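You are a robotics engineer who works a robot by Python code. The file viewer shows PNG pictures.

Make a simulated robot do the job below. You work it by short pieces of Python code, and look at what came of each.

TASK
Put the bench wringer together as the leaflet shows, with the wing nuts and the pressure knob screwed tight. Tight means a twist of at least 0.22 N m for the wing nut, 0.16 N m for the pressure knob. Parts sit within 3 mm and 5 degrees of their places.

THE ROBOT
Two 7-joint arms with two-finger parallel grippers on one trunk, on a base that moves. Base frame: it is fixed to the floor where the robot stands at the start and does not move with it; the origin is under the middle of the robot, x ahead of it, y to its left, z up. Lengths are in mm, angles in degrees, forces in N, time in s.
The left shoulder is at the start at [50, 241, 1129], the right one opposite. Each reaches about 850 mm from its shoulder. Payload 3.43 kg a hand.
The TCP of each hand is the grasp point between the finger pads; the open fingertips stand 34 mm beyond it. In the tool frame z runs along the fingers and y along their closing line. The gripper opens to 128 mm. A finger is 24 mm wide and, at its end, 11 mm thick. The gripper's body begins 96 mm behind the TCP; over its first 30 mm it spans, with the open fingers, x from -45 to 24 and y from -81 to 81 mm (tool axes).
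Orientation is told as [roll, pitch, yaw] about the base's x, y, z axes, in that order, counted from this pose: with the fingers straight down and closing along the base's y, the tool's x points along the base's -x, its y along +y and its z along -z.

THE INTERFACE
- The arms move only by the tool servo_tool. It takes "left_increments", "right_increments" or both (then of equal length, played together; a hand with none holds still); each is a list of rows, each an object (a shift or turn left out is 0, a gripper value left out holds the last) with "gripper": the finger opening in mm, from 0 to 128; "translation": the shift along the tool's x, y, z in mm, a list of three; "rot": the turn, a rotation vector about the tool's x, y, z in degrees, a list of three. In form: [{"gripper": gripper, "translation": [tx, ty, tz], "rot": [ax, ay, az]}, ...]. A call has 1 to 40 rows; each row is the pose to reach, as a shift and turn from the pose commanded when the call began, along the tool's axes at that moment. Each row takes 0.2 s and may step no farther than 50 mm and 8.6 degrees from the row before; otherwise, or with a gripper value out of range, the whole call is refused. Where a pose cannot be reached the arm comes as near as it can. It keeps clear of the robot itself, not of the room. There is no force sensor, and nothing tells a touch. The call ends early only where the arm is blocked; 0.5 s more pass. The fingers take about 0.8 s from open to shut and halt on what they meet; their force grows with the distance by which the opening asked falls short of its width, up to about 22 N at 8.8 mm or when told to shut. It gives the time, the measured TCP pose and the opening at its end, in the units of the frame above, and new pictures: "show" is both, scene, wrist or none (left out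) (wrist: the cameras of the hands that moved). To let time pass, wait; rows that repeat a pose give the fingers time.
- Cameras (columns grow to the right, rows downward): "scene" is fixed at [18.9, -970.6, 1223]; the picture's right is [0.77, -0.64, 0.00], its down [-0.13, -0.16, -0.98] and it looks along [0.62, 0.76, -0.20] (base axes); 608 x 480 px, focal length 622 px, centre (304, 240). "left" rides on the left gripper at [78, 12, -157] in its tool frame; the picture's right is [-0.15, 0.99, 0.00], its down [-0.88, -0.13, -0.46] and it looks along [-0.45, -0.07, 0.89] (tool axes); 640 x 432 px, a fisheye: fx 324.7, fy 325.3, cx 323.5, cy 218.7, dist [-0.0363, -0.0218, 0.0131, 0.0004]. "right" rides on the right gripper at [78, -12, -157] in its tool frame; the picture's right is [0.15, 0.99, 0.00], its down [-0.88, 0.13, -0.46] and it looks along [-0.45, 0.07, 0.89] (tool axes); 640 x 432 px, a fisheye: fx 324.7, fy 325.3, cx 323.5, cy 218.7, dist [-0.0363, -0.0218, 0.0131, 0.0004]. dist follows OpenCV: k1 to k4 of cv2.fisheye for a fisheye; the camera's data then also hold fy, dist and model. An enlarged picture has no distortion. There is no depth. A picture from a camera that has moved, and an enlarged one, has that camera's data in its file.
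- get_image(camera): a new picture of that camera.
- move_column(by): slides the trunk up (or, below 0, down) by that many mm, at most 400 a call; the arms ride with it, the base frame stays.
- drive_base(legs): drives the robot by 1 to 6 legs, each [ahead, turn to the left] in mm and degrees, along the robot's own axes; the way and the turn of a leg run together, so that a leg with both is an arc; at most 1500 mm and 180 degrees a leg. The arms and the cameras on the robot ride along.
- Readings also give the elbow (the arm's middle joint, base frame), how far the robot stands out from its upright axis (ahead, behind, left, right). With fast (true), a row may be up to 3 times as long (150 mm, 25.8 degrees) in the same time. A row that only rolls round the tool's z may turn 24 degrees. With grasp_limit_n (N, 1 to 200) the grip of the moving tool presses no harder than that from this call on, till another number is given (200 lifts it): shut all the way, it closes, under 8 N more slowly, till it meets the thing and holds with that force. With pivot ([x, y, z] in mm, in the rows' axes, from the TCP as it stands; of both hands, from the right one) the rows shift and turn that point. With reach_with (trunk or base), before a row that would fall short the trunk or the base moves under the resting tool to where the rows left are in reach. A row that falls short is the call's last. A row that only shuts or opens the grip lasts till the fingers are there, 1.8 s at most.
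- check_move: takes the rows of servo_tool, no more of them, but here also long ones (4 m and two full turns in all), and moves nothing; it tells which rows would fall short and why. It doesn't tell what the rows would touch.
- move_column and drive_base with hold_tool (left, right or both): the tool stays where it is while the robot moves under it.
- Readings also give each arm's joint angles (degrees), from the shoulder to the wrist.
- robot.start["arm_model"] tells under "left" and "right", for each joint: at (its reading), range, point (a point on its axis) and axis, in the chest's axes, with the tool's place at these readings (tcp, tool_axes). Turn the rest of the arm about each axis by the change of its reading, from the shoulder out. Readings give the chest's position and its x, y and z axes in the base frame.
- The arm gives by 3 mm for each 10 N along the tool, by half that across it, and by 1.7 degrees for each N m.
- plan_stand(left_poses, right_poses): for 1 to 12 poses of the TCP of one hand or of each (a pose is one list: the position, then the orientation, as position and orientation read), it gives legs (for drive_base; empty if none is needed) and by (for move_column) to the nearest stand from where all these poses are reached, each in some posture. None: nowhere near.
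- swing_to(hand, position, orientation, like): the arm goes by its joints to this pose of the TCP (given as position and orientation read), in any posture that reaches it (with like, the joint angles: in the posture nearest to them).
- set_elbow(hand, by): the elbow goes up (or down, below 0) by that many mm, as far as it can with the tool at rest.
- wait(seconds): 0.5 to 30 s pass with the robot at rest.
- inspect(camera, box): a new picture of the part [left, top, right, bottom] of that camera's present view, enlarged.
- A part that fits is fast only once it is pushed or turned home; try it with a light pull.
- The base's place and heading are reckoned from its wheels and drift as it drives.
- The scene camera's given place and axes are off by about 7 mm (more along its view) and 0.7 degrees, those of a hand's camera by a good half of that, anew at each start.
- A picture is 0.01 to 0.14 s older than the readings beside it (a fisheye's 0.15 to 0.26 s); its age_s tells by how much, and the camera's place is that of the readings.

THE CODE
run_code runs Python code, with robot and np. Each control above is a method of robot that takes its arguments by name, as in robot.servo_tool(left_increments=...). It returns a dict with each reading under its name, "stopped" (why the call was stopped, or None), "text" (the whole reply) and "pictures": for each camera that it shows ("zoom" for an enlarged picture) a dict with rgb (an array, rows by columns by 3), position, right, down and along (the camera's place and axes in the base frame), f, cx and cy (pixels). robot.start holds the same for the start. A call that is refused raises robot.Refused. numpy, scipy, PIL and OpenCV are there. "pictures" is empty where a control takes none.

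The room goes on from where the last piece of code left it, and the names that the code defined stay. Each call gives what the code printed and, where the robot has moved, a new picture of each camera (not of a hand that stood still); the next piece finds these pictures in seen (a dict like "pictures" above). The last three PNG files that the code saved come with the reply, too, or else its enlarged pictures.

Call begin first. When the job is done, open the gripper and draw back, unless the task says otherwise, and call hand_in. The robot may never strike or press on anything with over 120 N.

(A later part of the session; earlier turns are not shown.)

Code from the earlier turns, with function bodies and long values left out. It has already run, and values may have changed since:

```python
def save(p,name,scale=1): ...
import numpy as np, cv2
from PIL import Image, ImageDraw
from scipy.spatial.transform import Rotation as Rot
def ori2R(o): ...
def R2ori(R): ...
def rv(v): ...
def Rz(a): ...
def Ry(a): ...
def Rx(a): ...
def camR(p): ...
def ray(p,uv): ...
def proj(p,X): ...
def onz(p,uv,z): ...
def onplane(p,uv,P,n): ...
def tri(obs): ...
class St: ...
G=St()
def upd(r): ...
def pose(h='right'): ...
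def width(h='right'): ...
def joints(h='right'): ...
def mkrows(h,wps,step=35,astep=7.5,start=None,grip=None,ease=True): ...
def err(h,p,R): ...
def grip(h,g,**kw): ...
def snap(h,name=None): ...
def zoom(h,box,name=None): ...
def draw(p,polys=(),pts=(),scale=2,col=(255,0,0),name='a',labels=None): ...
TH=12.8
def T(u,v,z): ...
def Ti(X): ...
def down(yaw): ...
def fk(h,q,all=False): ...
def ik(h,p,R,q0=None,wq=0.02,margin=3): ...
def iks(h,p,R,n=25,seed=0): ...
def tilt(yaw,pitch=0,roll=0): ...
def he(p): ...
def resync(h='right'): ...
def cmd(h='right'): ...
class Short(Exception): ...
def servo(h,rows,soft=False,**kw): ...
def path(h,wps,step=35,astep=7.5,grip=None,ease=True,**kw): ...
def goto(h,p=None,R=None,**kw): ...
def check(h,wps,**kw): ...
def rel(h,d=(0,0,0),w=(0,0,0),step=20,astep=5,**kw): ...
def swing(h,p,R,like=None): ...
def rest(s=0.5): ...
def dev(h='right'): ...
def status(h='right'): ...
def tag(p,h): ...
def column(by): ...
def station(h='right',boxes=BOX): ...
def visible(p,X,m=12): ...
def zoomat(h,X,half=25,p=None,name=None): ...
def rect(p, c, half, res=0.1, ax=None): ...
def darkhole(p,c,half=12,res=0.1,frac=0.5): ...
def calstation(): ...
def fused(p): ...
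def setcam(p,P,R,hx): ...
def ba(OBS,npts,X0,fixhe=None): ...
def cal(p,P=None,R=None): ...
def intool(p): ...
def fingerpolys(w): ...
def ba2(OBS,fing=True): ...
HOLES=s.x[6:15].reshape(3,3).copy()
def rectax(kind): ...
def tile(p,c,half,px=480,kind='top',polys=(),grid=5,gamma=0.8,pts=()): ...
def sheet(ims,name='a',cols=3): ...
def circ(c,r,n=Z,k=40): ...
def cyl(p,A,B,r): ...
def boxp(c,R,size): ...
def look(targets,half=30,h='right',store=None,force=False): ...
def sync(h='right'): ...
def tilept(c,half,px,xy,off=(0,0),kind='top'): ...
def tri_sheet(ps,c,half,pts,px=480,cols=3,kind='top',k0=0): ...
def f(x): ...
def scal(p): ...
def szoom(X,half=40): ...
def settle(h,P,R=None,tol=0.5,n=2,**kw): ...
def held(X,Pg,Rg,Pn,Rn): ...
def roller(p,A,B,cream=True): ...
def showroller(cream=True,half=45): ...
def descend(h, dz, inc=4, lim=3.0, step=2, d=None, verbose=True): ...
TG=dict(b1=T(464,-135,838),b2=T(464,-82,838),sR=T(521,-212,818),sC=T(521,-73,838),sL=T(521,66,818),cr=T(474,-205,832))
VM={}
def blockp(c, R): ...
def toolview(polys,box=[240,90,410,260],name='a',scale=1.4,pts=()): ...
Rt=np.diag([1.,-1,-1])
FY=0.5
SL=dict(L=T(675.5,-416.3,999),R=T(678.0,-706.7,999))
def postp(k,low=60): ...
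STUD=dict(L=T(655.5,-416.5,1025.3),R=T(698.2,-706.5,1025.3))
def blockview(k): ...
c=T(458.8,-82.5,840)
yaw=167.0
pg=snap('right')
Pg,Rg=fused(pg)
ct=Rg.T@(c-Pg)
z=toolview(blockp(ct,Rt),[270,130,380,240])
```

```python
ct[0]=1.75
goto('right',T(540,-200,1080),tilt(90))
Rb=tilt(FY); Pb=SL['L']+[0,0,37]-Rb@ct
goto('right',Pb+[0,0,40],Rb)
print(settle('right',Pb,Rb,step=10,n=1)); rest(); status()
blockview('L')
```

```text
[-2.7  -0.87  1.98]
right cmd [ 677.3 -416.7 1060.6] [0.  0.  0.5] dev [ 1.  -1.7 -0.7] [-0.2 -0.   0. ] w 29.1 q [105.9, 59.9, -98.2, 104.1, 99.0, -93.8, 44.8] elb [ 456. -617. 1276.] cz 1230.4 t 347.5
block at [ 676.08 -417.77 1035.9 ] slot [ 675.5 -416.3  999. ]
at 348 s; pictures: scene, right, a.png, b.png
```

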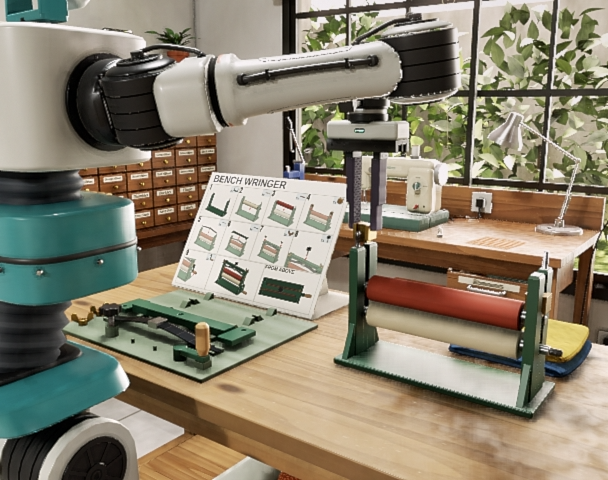

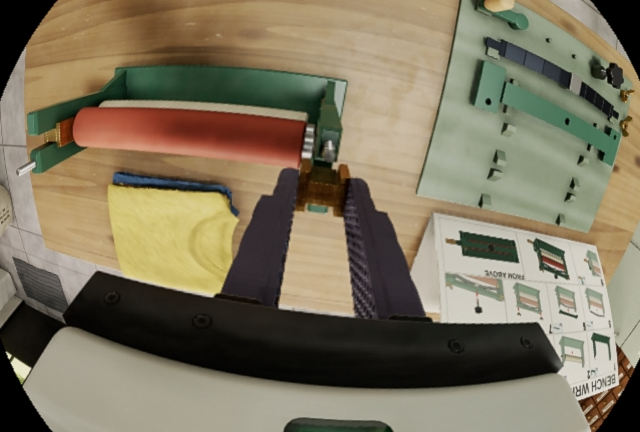

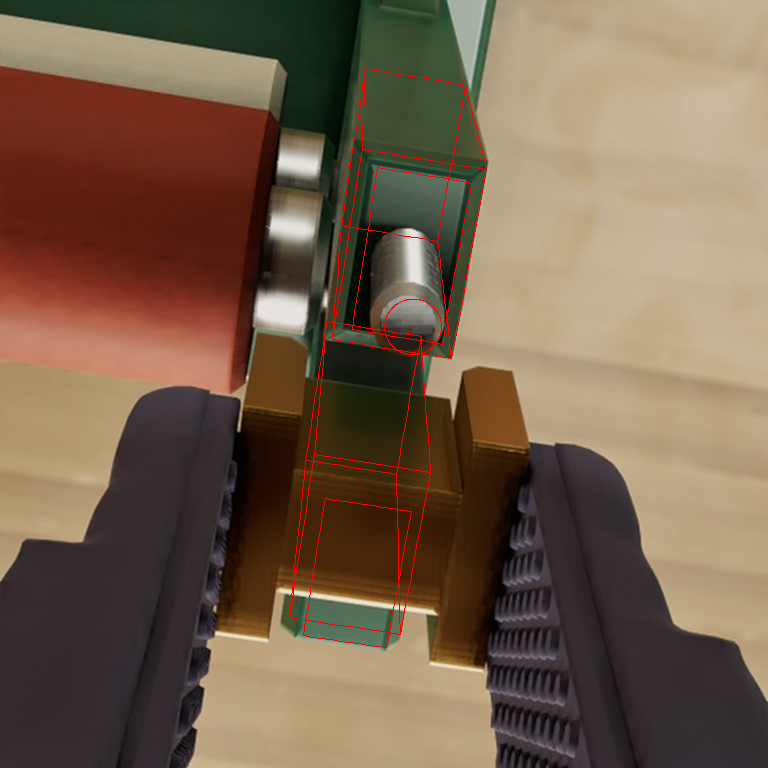

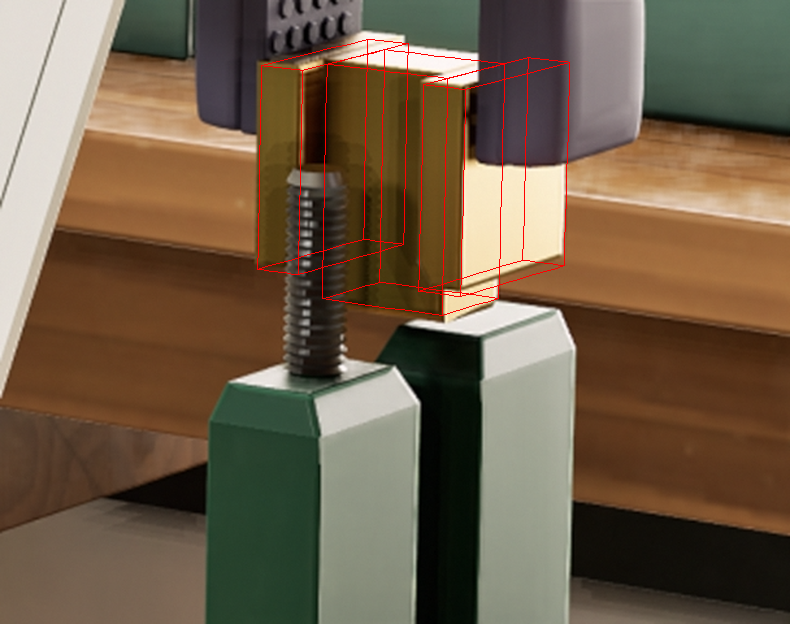

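```python
rel('right',T(-0.9,1.1,0)); 
ok=descend('right',24,inc=4,step=2); status()
if ok: ok=descend('right',39,inc=10,step=4); status()
if ok: print(descend('right',12,inc=2,lim=2.2)); status()
P,R=fused(snap('right')); print(Ti(P+R@ct))
s_=szoom(SL['L']-[0,0,45],45); draw(s_,blockp(P+R@ct,R@Rt),scale=1.3,name='b')
```

```text
l0 1.0 [(1056.6, -0.0), (1052.6, 0.3), (1048.6, -0.6), (1044.6, -0.6), (1040.6, -0.5), (1036.6, -0.3)]
right cmd [ 676.4 -415.6 1036.6] [0.  0.  0.5] dev [ 0.5 -0.4  0.7] [-0.2 -0.  -0.1] w 29.1 q [103.2, 60.5, -98.9, 105.5, 96.8, -90.9, 45.5] elb [ 453. -615. 1266.] cz 1230.4 t 353.1
l0 0.3 [(1026.6, -0.8), (1016.6, -0.5), (1006.6, 0.6), (997.6, -0.4)]
right cmd [ 676.4 -415.6  997.6] [0.  0.  0.5] dev [1.1 0.5 0.7] [-0.3 -0.2 -0.2] w 29.1 q [99.7, 60.5, -101.8, 106.2, 93.4, -85.6, 46.0] elb [ 455. -617. 1257.] cz 1231.5 t 357.2
l0 -0.1 [(995.6, 1.3), (993.6, 1.0), (991.6, 0.7), (989.6, 1.7), (987.6, 3.6)]
False
right cmd [ 676.4 -415.6  987.6] [0.  0.  0.5] dev [0.8 0.8 3.9] [-0.2 -0.2 -0.2] w 29.1 q [98.7, 60.5, -102.0, 106.0, 92.7, -84.7, 45.9] elb [ 455. -616. 1255.] cz 1231.3 t 360.0
[ 675.53 -414.94  966.5 ]
at 360 s; pictures: scene, right, b.png
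```

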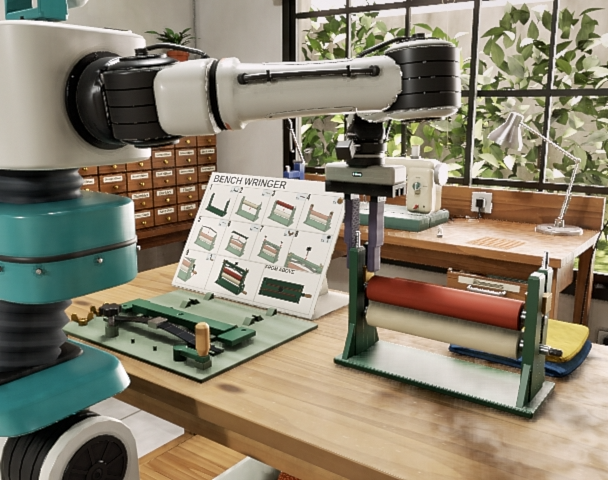

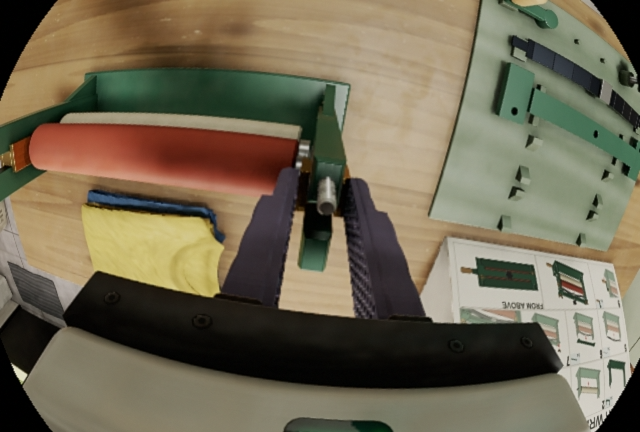

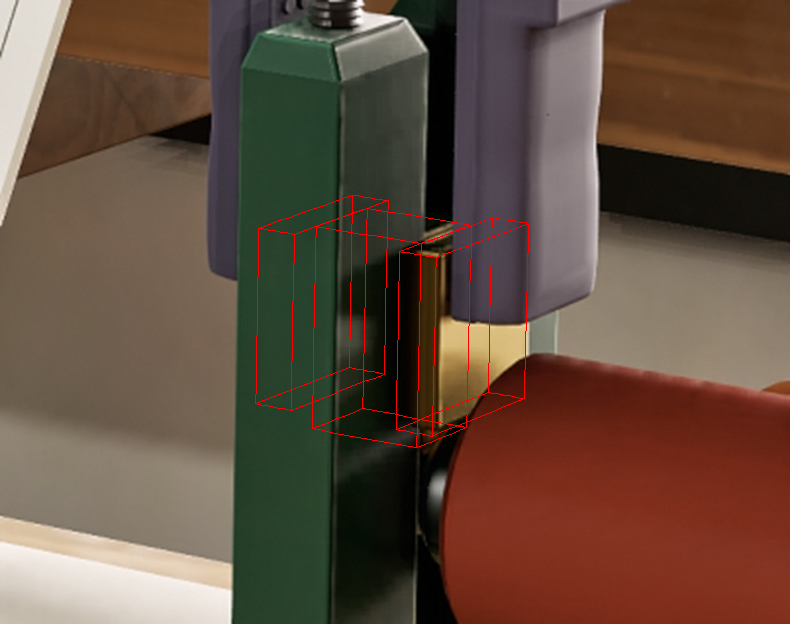

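```python
rel('right',[0,0,3.5]); grip('right',44); rest()
goto('right',cmd()[0]*[1,1,0]+[0,0,1095],step=25)
goto('right',T(580,-220,1060),tilt(60))
c=T(515.7,-75.0,838.5); yaw=90-0.35
goto('right',c+[0,0,110],tilt(yaw))
print(settle('right',c+[0,0,50],n=1)); rest(); status()
for k,pts in dict(sR=[[(447,241),(927,238),(1395,245)],[(447,362),(927,360),(1394,367)]]).items():
    for q in pts: X,e=tri_sheet(VM[k],TG[k],25,q); print(k,Ti(X),e)
for q in [[(81,707),(559,705),(1048,706)]]: X,e=tri_sheet(VM['sL'],TG['sL'],25,q,k0=3); print(Ti(X),e)
for q in [[(154,1386),(636,1385),(1116,1386)]]: X,e=tri_sheet(VM['sC'],TG['sC'],25,q,k0=6); print(Ti(X),e)
def springp(c,R):
    # c: clamp top centre; R: x across, y along
    out=boxp(c+R@[0,0,-5],R,(28,24,10))
    for s_ in(1,-1): out+=boxp(c+R@[0,s_*146.4,-20.5],R,(13,22.4,3))
    return out
z=cal(zoom('right',[240,90,410,260])); draw(z,springp(c,Rz(TH-0.35)),scale=1.2,name='a')
ims=[]
for v in (146,0,-146):
    z=szoom(c+T(0,v,-15),30); ims.append(tile(z,c+T(-6.5 if v else -14,v,-15),25,480,'front',springp(c,Rz(TH-0.35))))
sheet(ims,'b')
```

```text
[1.01 1.38 0.79]
right cmd [515.7 -75.  888.5] [ 0.   0.  89.6] dev [ 0.7 -1.9 -0.9] [-0.3  -0.1  -0.25] w 43.9 q [86.4, 3.6, -107.4, 109.4, 80.4, -74.9, 19.6] elb [ 592. -354. 1208.] cz 1231.6 t 370.5
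sR [ 520.15 -231.41  822.06] [0.69 0.47 0.23]
sR [ 507.65 -231.31  822.28] [0.7  0.49 0.23]
[523.24  84.02 816.65] [0.22 0.23 0.12]
[502.59 -63.91 838.9 ] [0.41 0.07 0.34]
at 371 s; pictures: scene, right, a.png, b.png
```

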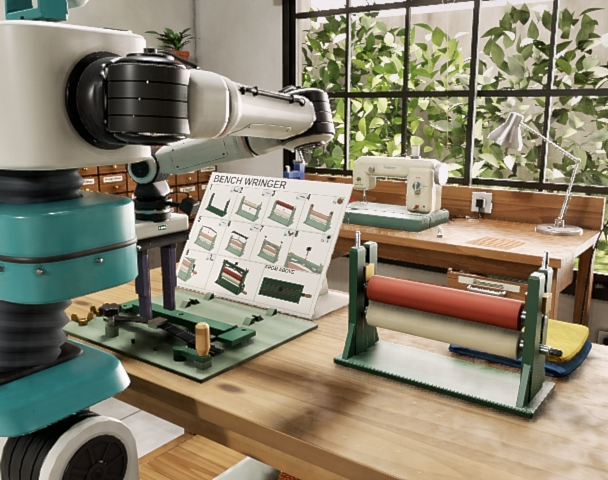

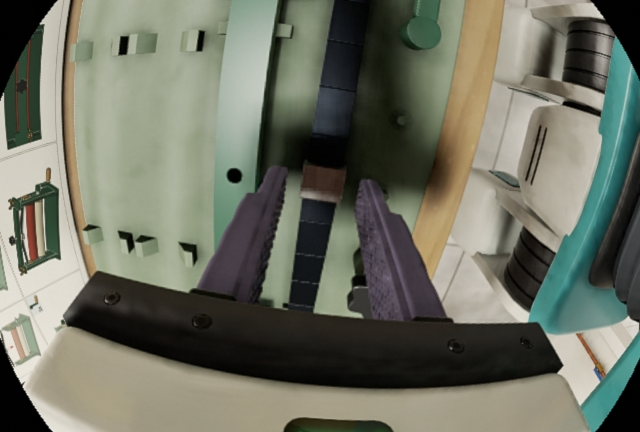

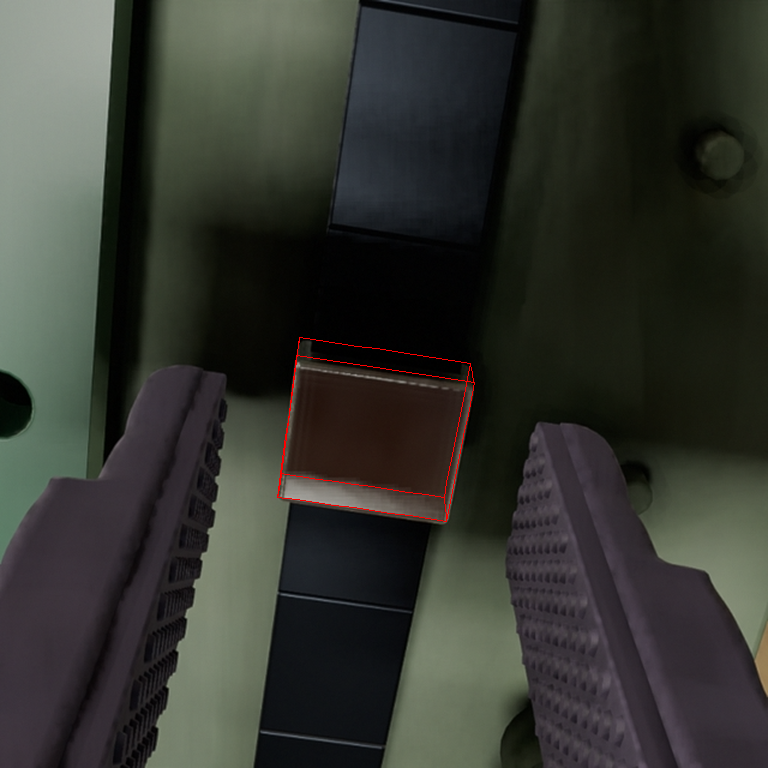

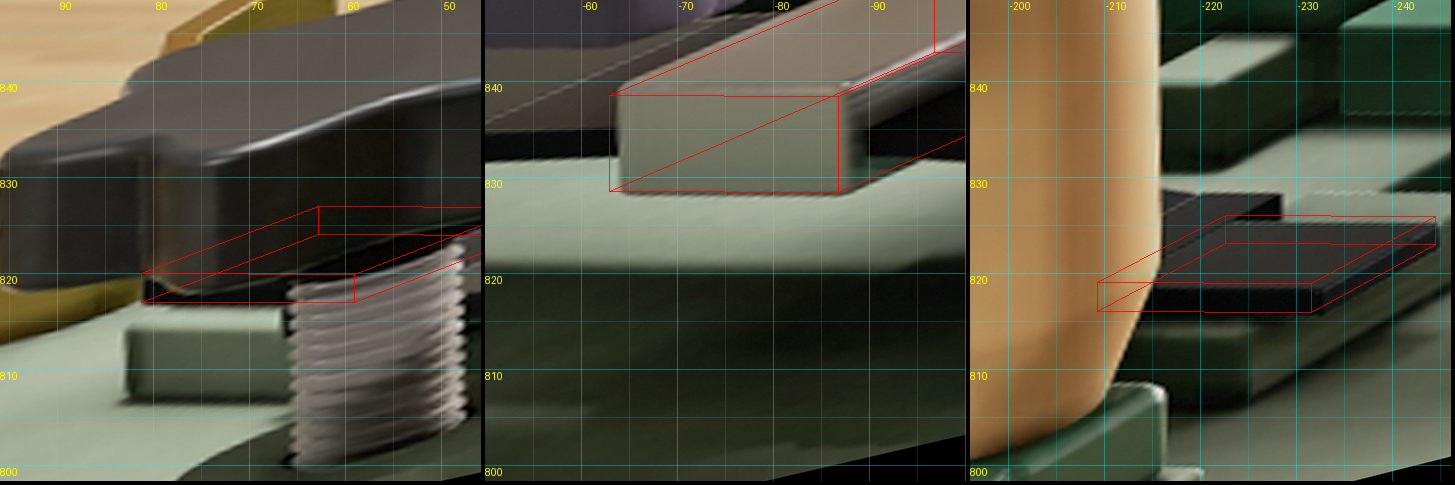

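```python
c=T(515.6,-74.5,838.7)
goto('right',c+[0,0,21.5]+T(0,0.8,0),step=8); rest(); status(); pa=snap('right')
print(grip('right',0)); rest(); pg=snap('right'); Pg,Rg=fused(pg); Pg=(Pg+fused(pa)[0])/2
ct=Rg.T@(c-Pg); Rt=np.array([[0,-1,0],[-1,0,0],[0,0,-1.]]); print(ct,(Rg.T@Rz(TH-0.35)))
ct[1]=0.4
rel('right',[0,0,15],step=4); rel('right',[0,0,75]); rest(); status()
z=toolview(springp(ct,Rt),[250,100,400,250],'b',1.0)
goto('right',T(600,-150,1090),step=25)
Rb=tilt(90+FY); CF=(SL['L']+SL['R'])/2; Pb=CF+[0,0,30]-Rb@ct
goto('right',Pb+[0,0,45],Rb,step=30)
print(settle('right',Pb,Rb,step=10,n=1)); rest(); status()
def showpart(polyf,pts,half=40,name='a',scale=1.1):
    P,R=fused(snap('right')); print('part',Ti(P+R@ct)); ims=[]
    for X in pts:
        z=szoom(X,half); draw(z,polyf(P+R@ct,R@Rt),[STUD['L'],STUD['R']],scale=scale,name='t'); ims.append(np.array(Image.open('t.png')))
    import os; os.remove('t.png'); sheet(ims,name)
showpart(springp,[SL['L']+[0,0,8],SL['R']+[0,0,8]])
```

```text
right cmd [515.6 -73.7 860.2] [ 0.   0.  89.6] dev [-1.4 -0.8 -1.3] [-0.3  -0.1  -0.25] w 43.9 q [84.1, 2.4, -110.7, 107.2, 77.6, -72.3, 19.9] elb [ 590. -348. 1194.] cz 1230.1 t 372.5
27.7
[ 1.08 -0.38 20.07] [[-0. -1.  0.]
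 [-1.  0. -0.]
 [ 0. -0. -1.]]
right cmd [515.6 -73.7 950.2] [ 0.   0.  89.6] dev [-0.8 -1.7  0.6] [-0.3  -0.1  -0.25] w 27.7 q [92.7, 4.6, -100.9, 112.4, 88.4, -79.4, 19.6] elb [ 594. -360. 1243.] cz 1231.1 t 377.7
[ 0.05 -1.64 -1.13]
right cmd [ 677.1 -560.4 1049.1] [ 0.   0.  90.5] dev [-0.5  0.3  1.5] [-0.2 -0.  -0.3] w 27.7 q [98.2, 73.9, -90.5, 93.8, 92.7, -97.1, -68.7] elb [ 393. -651. 1248.] cz 1232.3 t 387.4
part [ 676.34 -560.54 1030.55]
at 387 s; pictures: scene, right, b.png, a.png
```

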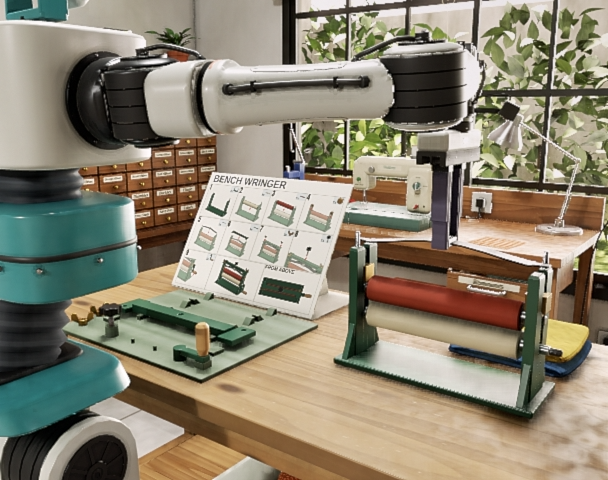

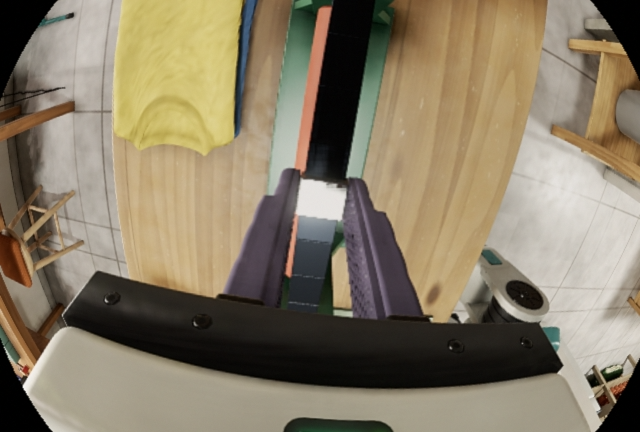

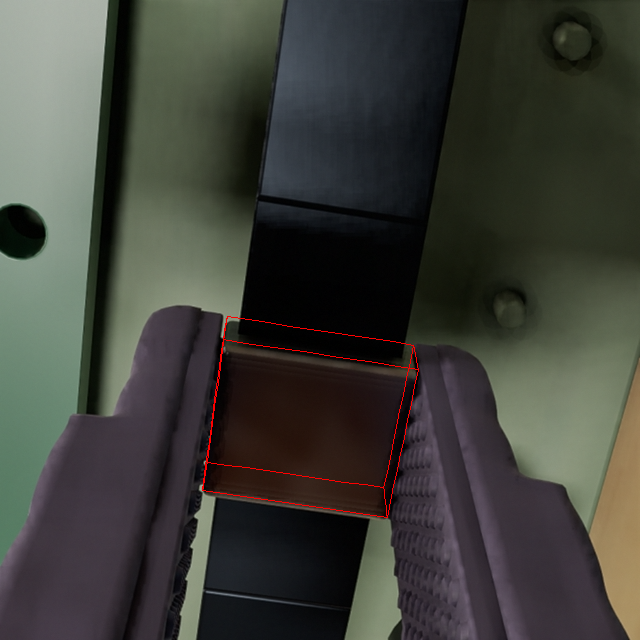

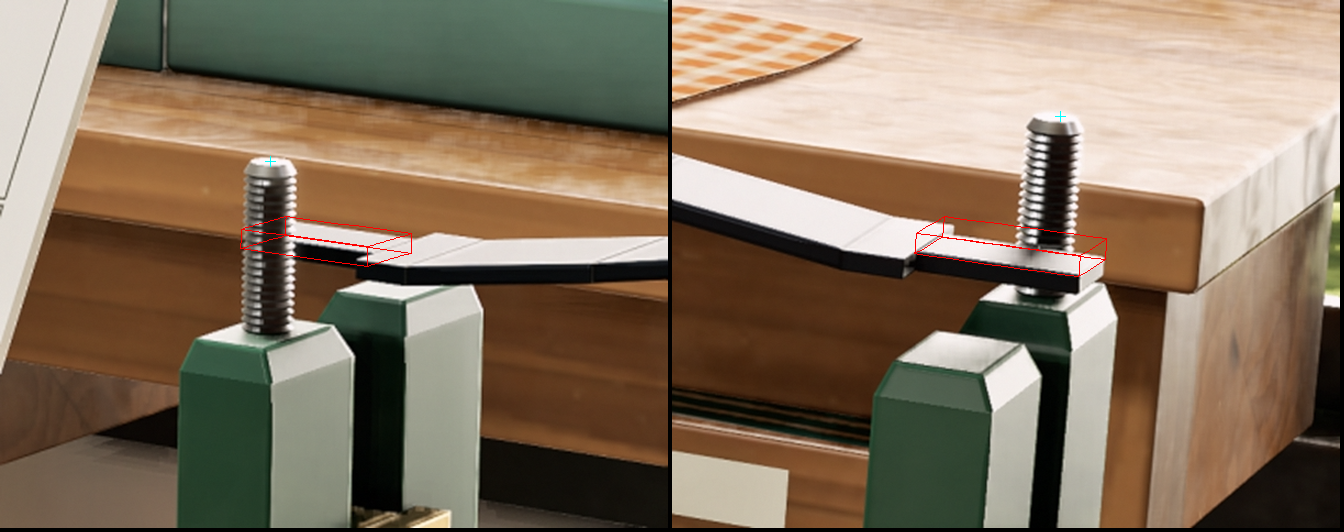

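```python
rel('right',T(0.4,-0.8,0),[0,0,0.25]); 
ok=descend('right',18,inc=3,step=2,lim=2.2); status()
showpart(springp,[SL['L']+[0,0,-8],SL['R']+[0,0,-8]],name='b')
```

```text
l0 2.1 [(1046.1, 0.1), (1043.1, 0.1), (1040.1, -0.3), (1037.1, 0.1), (1034.1, -0.7), (1031.1, 0.1)]
right cmd [ 677.5 -561.2 1031.1] [ 0.   0.  90.8] dev [-0.5  0.1  2.2] [-0.1  -0.1  -0.25] w 27.7 q [96.1, 74.3, -91.0, 94.3, 91.9, -94.7, -69.2] elb [ 390. -652. 1241.] cz 1232.3 t 392.8
part [ 676.75 -561.31 1013.26]
at 393 s; pictures: scene, right, b.png
```

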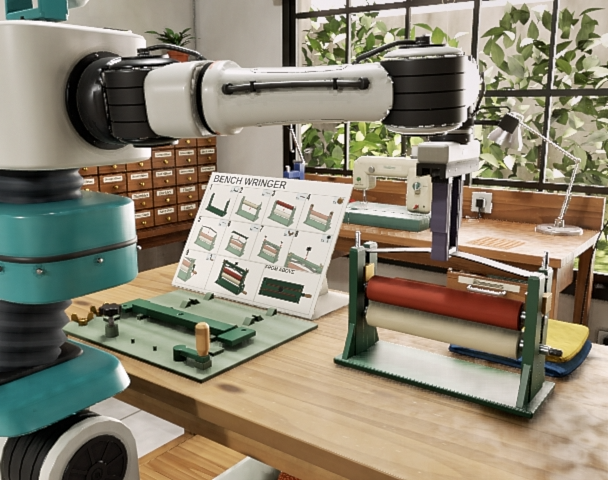

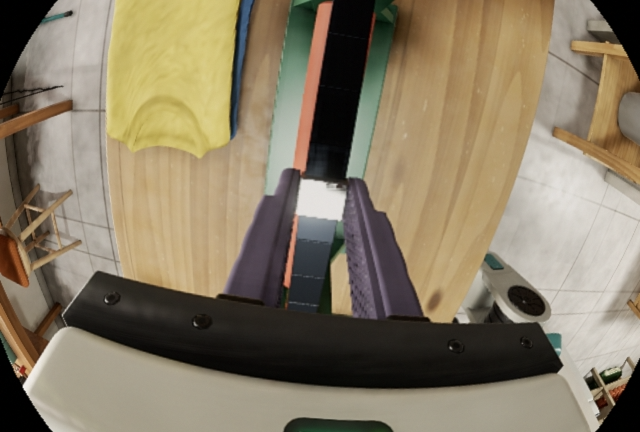

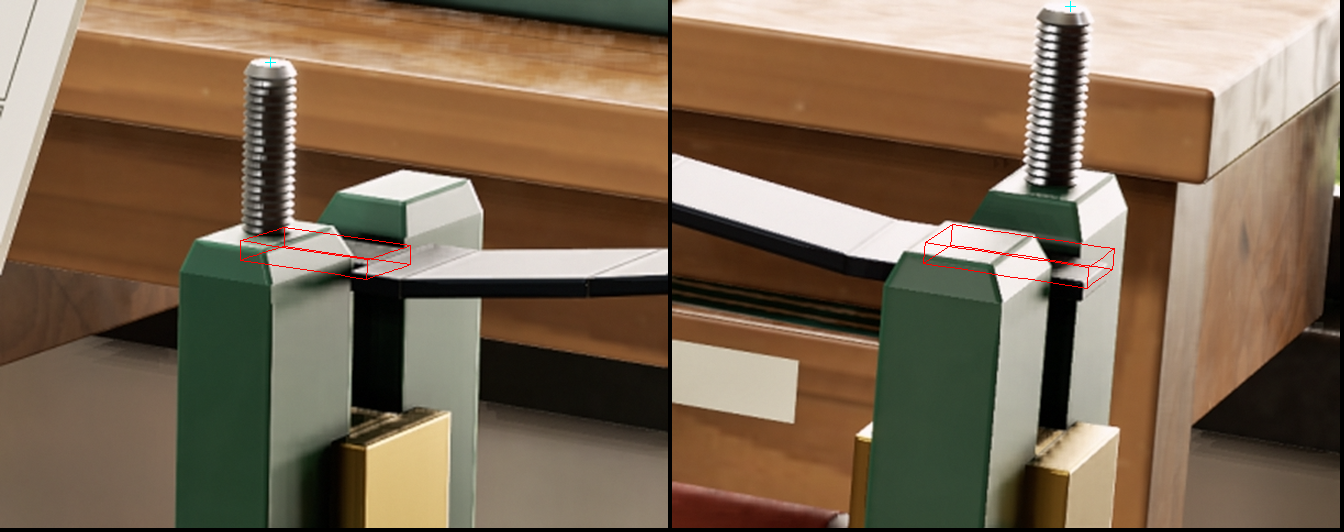

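```python
ok=descend('right',18,inc=6,step=3,lim=2.2)
ok=descend('right',9,inc=1.5,step=2,lim=1.8); status()
showpart(springp,[SL['L']+[0,0,-30],SL['R']+[0,0,-30]],name='b')
```

```text
l0 2.3 [(1025.1, -1.0), (1019.1, -1.5), (1013.1, -1.9)]
l0 0.3 [(1011.6, 1.6), (1010.1, 1.8)]
right cmd [ 677.5 -561.2 1010.1] [ 0.   0.  90.8] dev [ 0.2 -1.1  1.9] [-0.1  -0.2  -0.25] w 27.7 q [93.6, 74.6, -91.7, 94.9, 91.0, -91.6, -69.0] elb [ 387. -652. 1242.] cz 1232.3 t 397.1
part [ 677.18 -561.84  992.15]
at 397 s; pictures: scene, right, b.png
```

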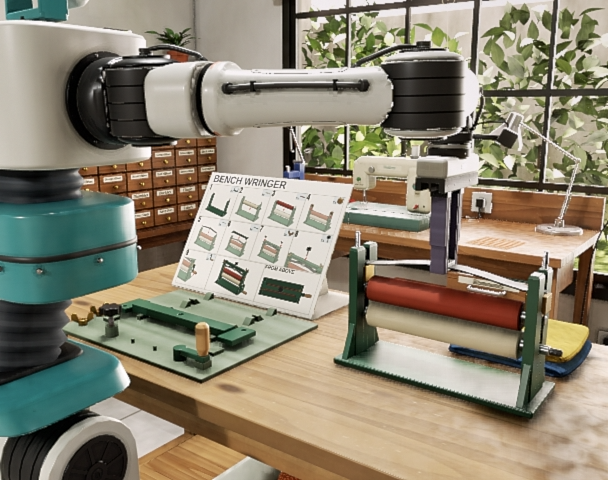

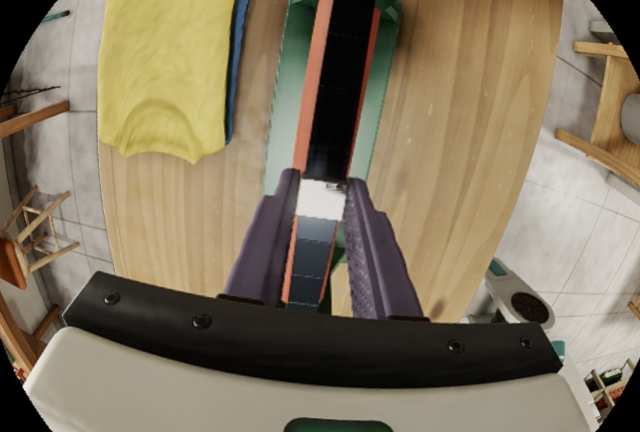

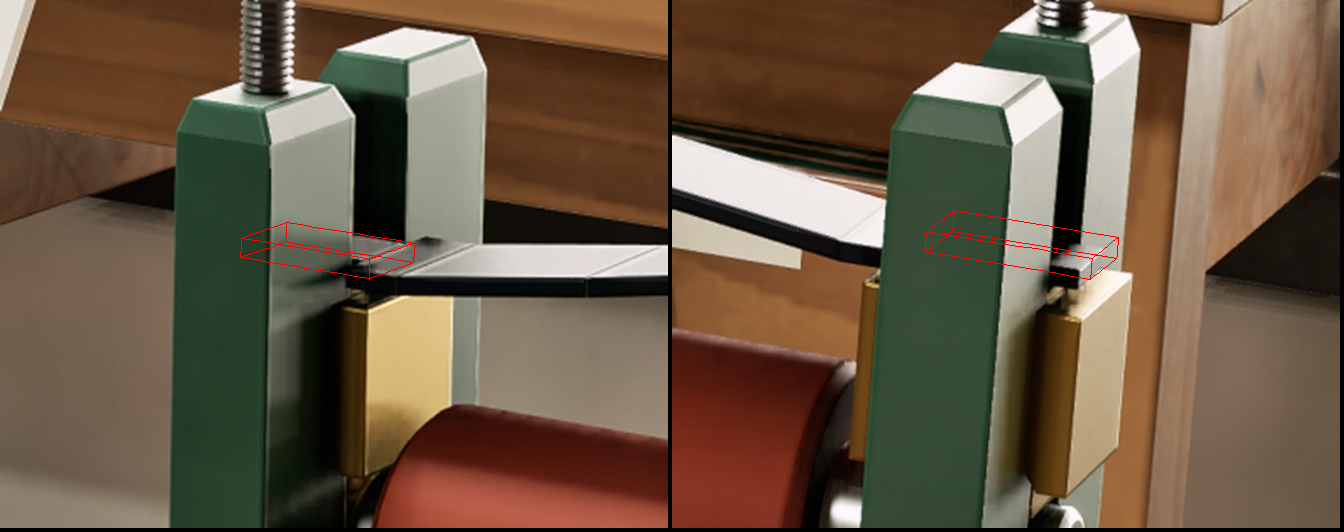

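```python
rel('right',[0,0,-3.5],step=1.5); rest(); status()
grip('right',46); rest()
goto('right',cmd()[0]*[1,1,0]+[0,0,1095],step=20)
def sview(pts,half=40,name='a',scale=1.1,polys=(),marks=(),cols=3):
    ims=[]
    for X in pts:
        z=szoom(X,half); draw(z,polys,marks,scale=scale,name='t'); ims.append(np.array(Image.open('t.png')))
    import os; os.remove('t.png'); sheet(ims,name,cols)
sview([SL['L']+[0,0,-30],SL['R']+[0,0,-30]],name='b')
goto('right',T(620,-220,1070),tilt(90))
c=(HOLES[0]+HOLES[2])/2; c[2]=834.6; yaw=90-0.2
goto('right',c+[0,0,110],tilt(yaw))
print(settle('right',c+[0,0,50],n=1)); rest(); status()
def barp(c,R):
    out=boxp(c+R@[0,0,-8],R,(30,256,16))+[circ(c,6,R[:,2])]
    for s_ in(1,-1):
        out+=boxp(c+R@[0,s_*143,-11.1],R,(62,32,10))[:1]
        for dz in(-6.1,-16.1): out+=[circ(c+R@[-s_*20,s_*145.2,dz],4.85,R[:,2])]
    return out
z=cal(zoom('right',[200,0,450,250])); draw(z,barp(c,Rz(TH-0.2)),scale=1.4,name='a')
```

```text
right cmd [ 677.5 -561.2 1006.6] [ 0.   0.  90.8] dev [-1.1 -0.1  3. ] [-0.3  -0.1  -0.25] w 27.7 q [93.4, 74.5, -91.7, 94.8, 90.7, -91.4, -69.0] elb [ 387. -652. 1242.] cz 1232.3 t 398.7
[ 0.18  1.38 -0.99]
right cmd [576.2 -70.6 884.6] [ 0.   0.  89.8] dev [0.1 0.6 0.2] [-0.3 -0.3 -0.4] w 45.4 q [84.3, 4.9, -104.4, 98.7, 81.8, -76.5, 7.3] elb [ 591. -360. 1198.] cz 1231.0 t 409.7
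at 410 s; pictures: scene, right, b.png, a.png
```

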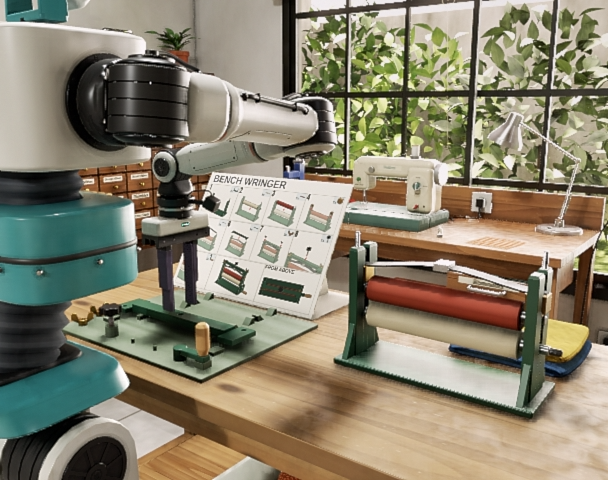

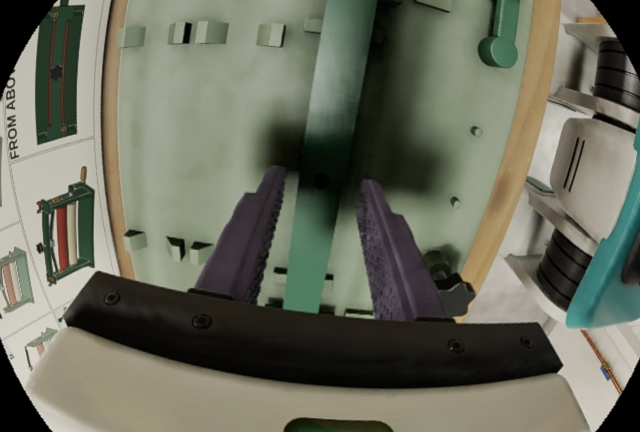

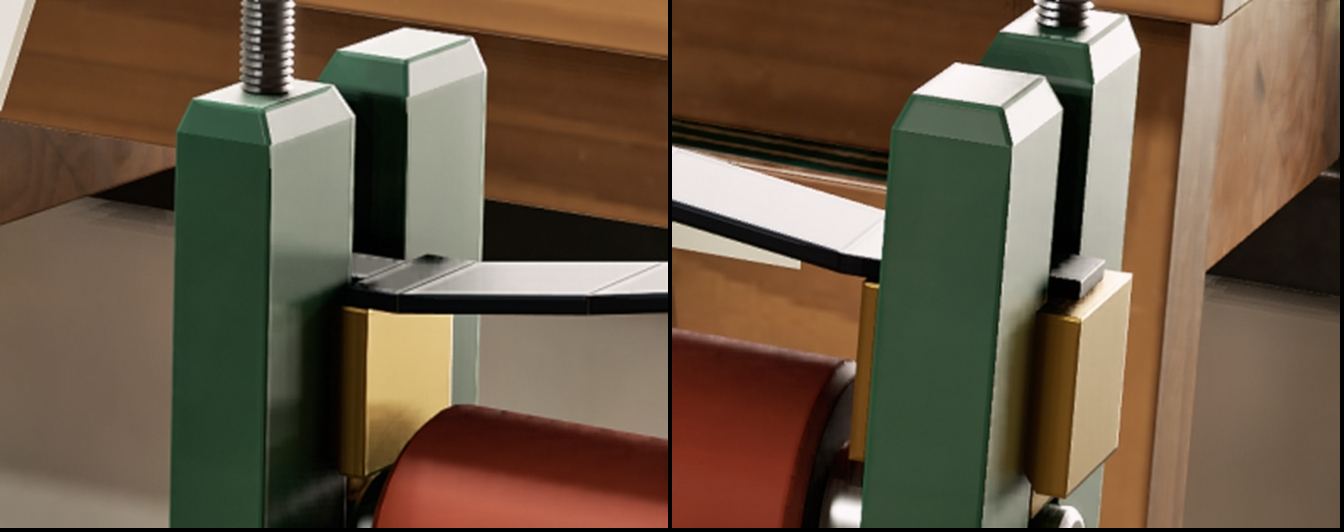

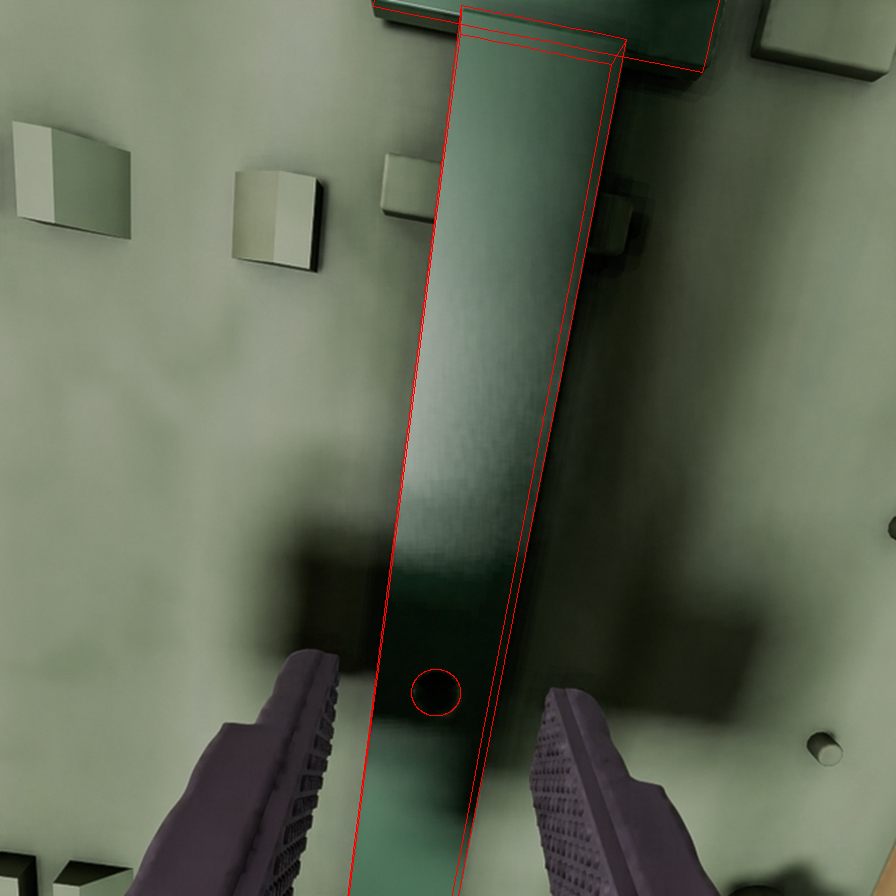

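```python
def sync(h='right',gain=0.6):
    rest(0.5); p=snap(h); P,R=fused(p); e=P-G.cmd[h][0]
    w=Rot.from_matrix(R@G.cmd[h][1].T).as_rotvec()
    G.cmd[h]=(P,Rot.from_rotvec(w*gain).as_matrix()@G.cmd[h][1]); return Ti(e).round(1),Ti(np.degrees(w)).round(2)
def settle(h,P,R=None,n=1,**kw):
    R=cmd(h)[1] if R is None else R
    goto(h,P,R,**kw)
    for i in range(n):
        e=sync(h); goto(h,P,R)
    return e
print(sync(gain=1)); print(settle('right',c+[0,0,40],tilt(yaw)))
goto('right',c+[0,0,21],step=8); rest(); status(); pa=snap('right')
print(grip('right',0)); rest(); pg=snap('right'); Pg,Rg=fused(pg); Pg=(Pg+fused(pa)[0])/2
ct=Rg.T@(c-Pg); print(ct,np.degrees(Rot.from_matrix(Rg.T@Rz(TH-0.2)@Rt.T).as_rotvec()))
ct[1]=0.4
rel('right',[0,0,20],step=4); rel('right',[0,0,70]); rest(); status()
z=toolview(barp(ct,Rt),[200,0,450,250],'b',1.6)
z2=toolview(barp(ct,Rt),[280,140,370,230],'c',1.0)
showpart(barp,[held(HOLES[2],Pg,Rg,*pose()),held(HOLES[0],Pg,Rg,*pose())])
```

```text
(array([-0.4,  1.1, -0. ]), array([-0.27, -0.17, -0.25]))
(array([1. , 0.3, 0.4]), array([0.24, 0.12, 0.3 ]))
right cmd [576.2 -70.6 855.6] [ 0.   0.  89.8] dev [-0.6 -1.2  0.6] [0.2 0.1 0.3] w 45.4 q [82.3, 4.8, -107.4, 97.1, 79.8, -73.1, 6.3] elb [ 589. -361. 1184.] cz 1229.4 t 413.8
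29.6
[-0.85 -0.21 21.23] [ 0.02  0.25 -0.21]
right cmd [576.2 -70.6 945.6] [ 0.   0.  89.8] dev [-0.2 -1.5  1.2] [ 0.   0.2 -0.2] w 29.6 q [90.4, 6.5, -99.0, 101.9, 88.6, -81.0, 7.3] elb [ 590. -367. 1228.] cz 1231.4 t 419.0
part [576.23 -69.96 925.54]
at 419 s; pictures: scene, right, b.png, c.png, a.png
```

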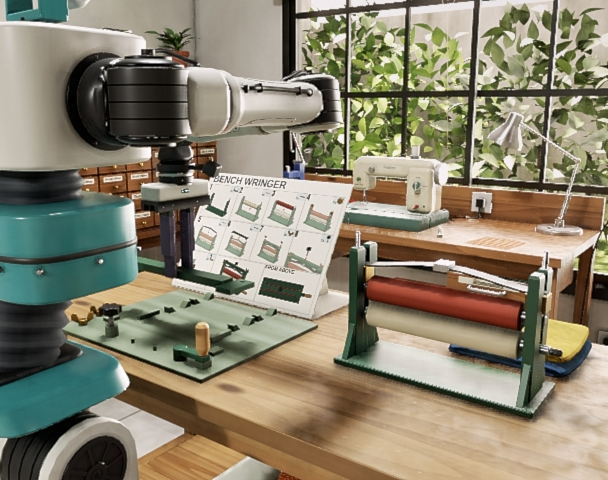

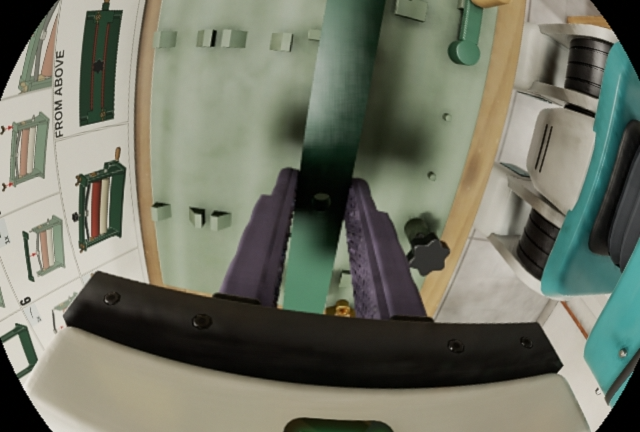

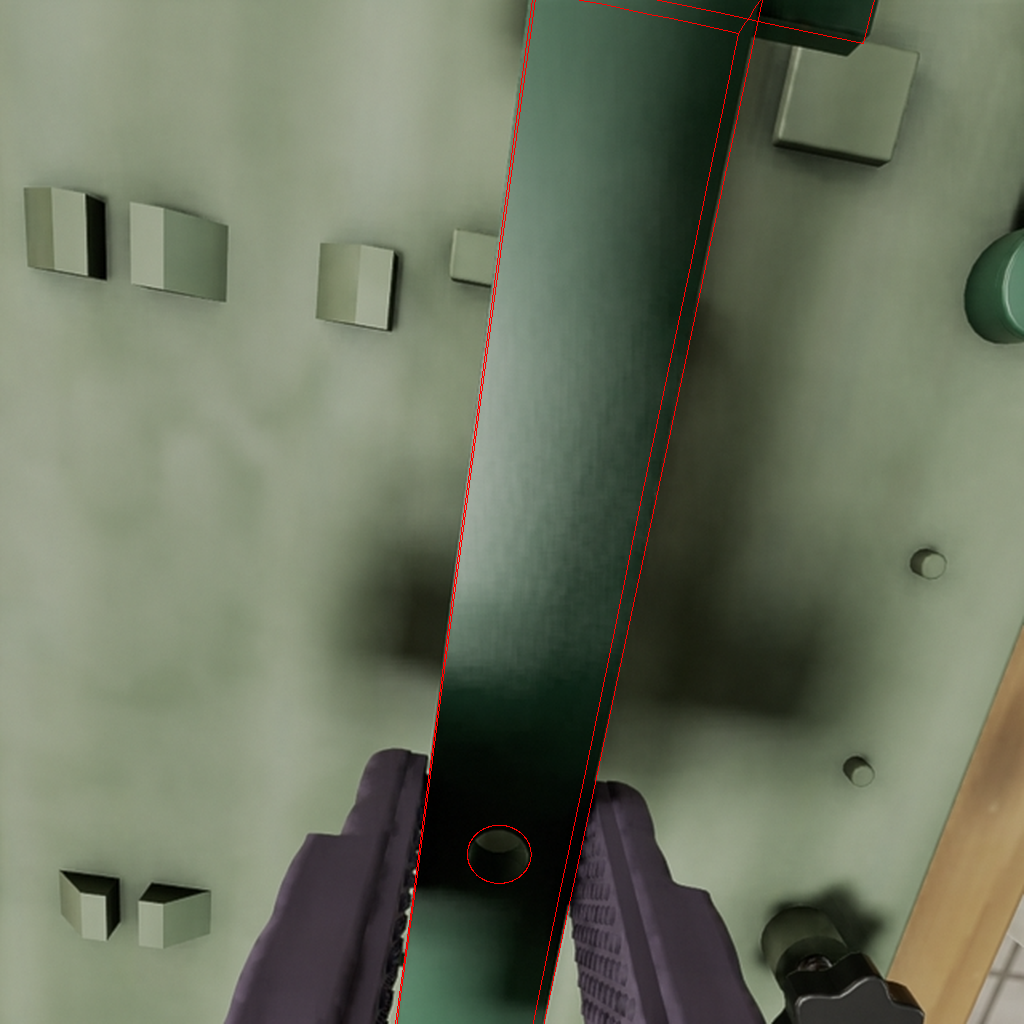

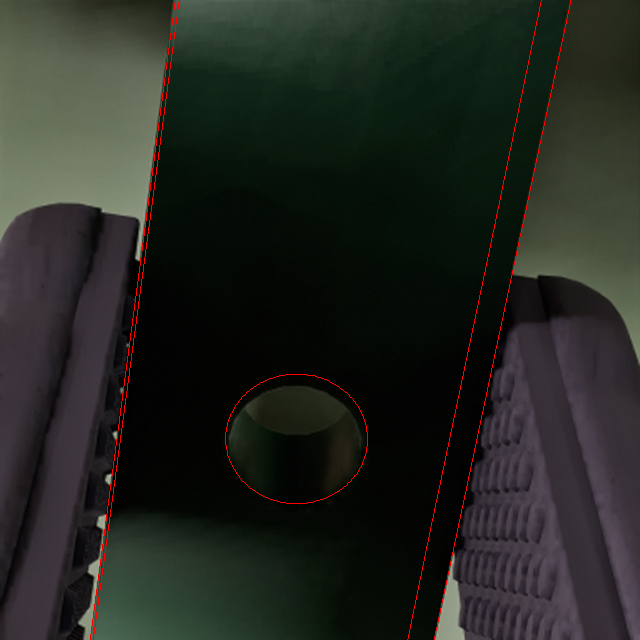

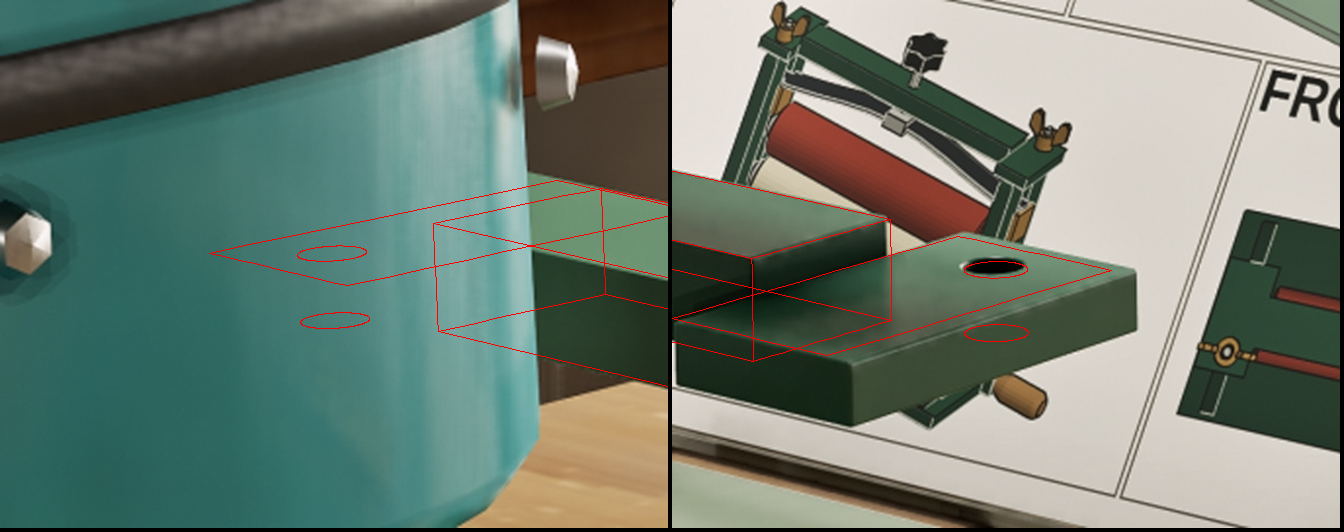

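```python
ct[0]=-0.95; Rt=rv([0,0,-0.13])@np.array([[0,-1,0],[-1,0,0],[0,0,-1.]])
goto('right',T(620,-150,1100),step=25)
CB=(STUD['L']+STUD['R'])/2
Rb=Rz(TH+0.53)@Rt.T; print(R2ori(Rb)-[0,0,TH]); Pb=CB+[0,0,21]-Rb@ct
goto('right',Pb+[0,0,30],Rb,step=30)
print(settle('right',Pb,Rb,step=10)); rest(); status()
def holes():
    P,R=fused(snap('right')); c_=P+R@ct; Q=R@Rt
    return [Ti(c_+Q@[-s_*20,s_*145.2,-16.3]-STUD[k]) for s_,k in((1,'L'),(-1,'R'))]
print(holes())
showpart(barp,[STUD['L']+[0,0,8],STUD['R']+[0,0,8]],half=30)
```

```text
[ 0.   0.  90.4]
(array([-0.6, -1.2,  0.4]), array([-0.08,  0.19, -0.19]))
right cmd [ 677.3 -562.4 1067.5] [ 0.   0.  90.4] dev [ 0.2 -0.3 -1.3] [-0.   0.2 -0.1] w 29.6 q [97.3, 73.3, -86.3, 92.8, 92.6, -100.8, -69.1] elb [ 398. -649. 1247.] cz 1232.3 t 428.5
[array([0.94, 0.69, 3.77]), array([0.03, 0.54, 3.67])]
part [ 677.38 -560.88 1045.32]
at 429 s; pictures: scene, right, a.png
```

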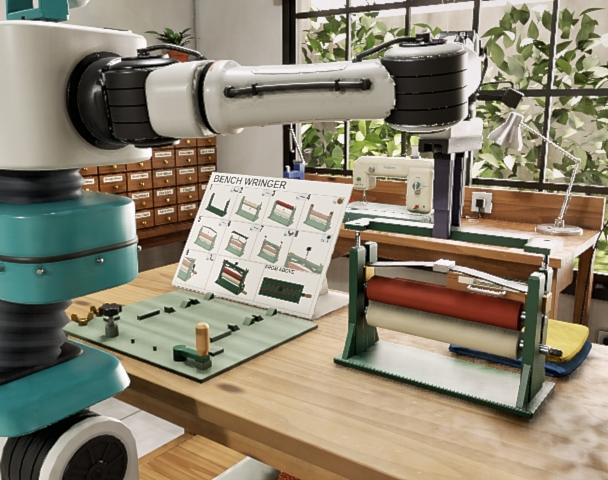

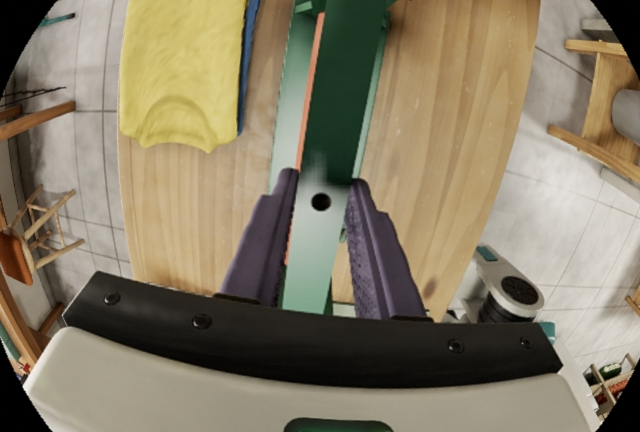

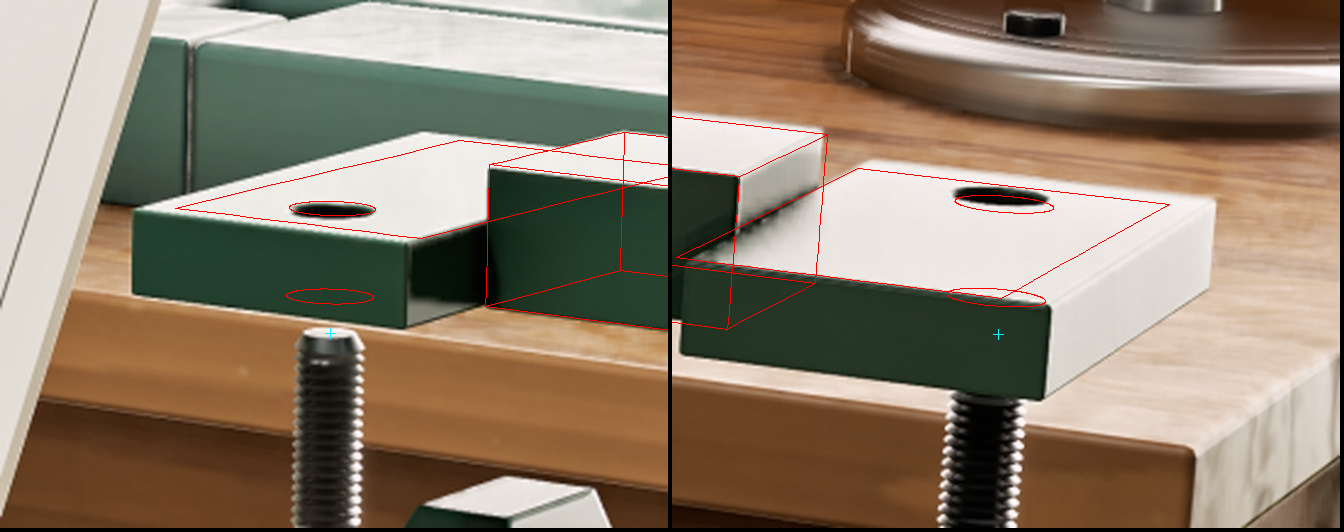

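```python
rel('right',T(-0.4,-0.1,0),[0,0,0.12])
ok=descend('right',9,inc=1.5,step=2,lim=2.2); status(); print(holes())
showpart(barp,[STUD['L']+[0,0,0],STUD['R']+[0,0,0]],half=30)
```

```text
l0 -0.7 [(1066.0, -0.3), (1064.5, 0.7), (1063.0, 0.6), (1061.5, 0.1), (1060.0, 0.2), (1058.5, 0.3)]
right cmd [ 676.9 -562.5 1058.5] [ 0.   0.  90.5] dev [-0.8 -2.2 -1. ] [ 0.1   0.   -0.02] w 29.6 q [96.2, 73.9, -86.5, 93.1, 92.4, -99.3, -69.8] elb [ 390. -650. 1246.] cz 1232.3 t 432.7
[array([-0.95, -1.42, -4.28]), array([ 0.53, -1.21, -5.  ])]
part [ 676.6  -562.86 1036.96]
at 433 s; pictures: scene, right, a.png
```

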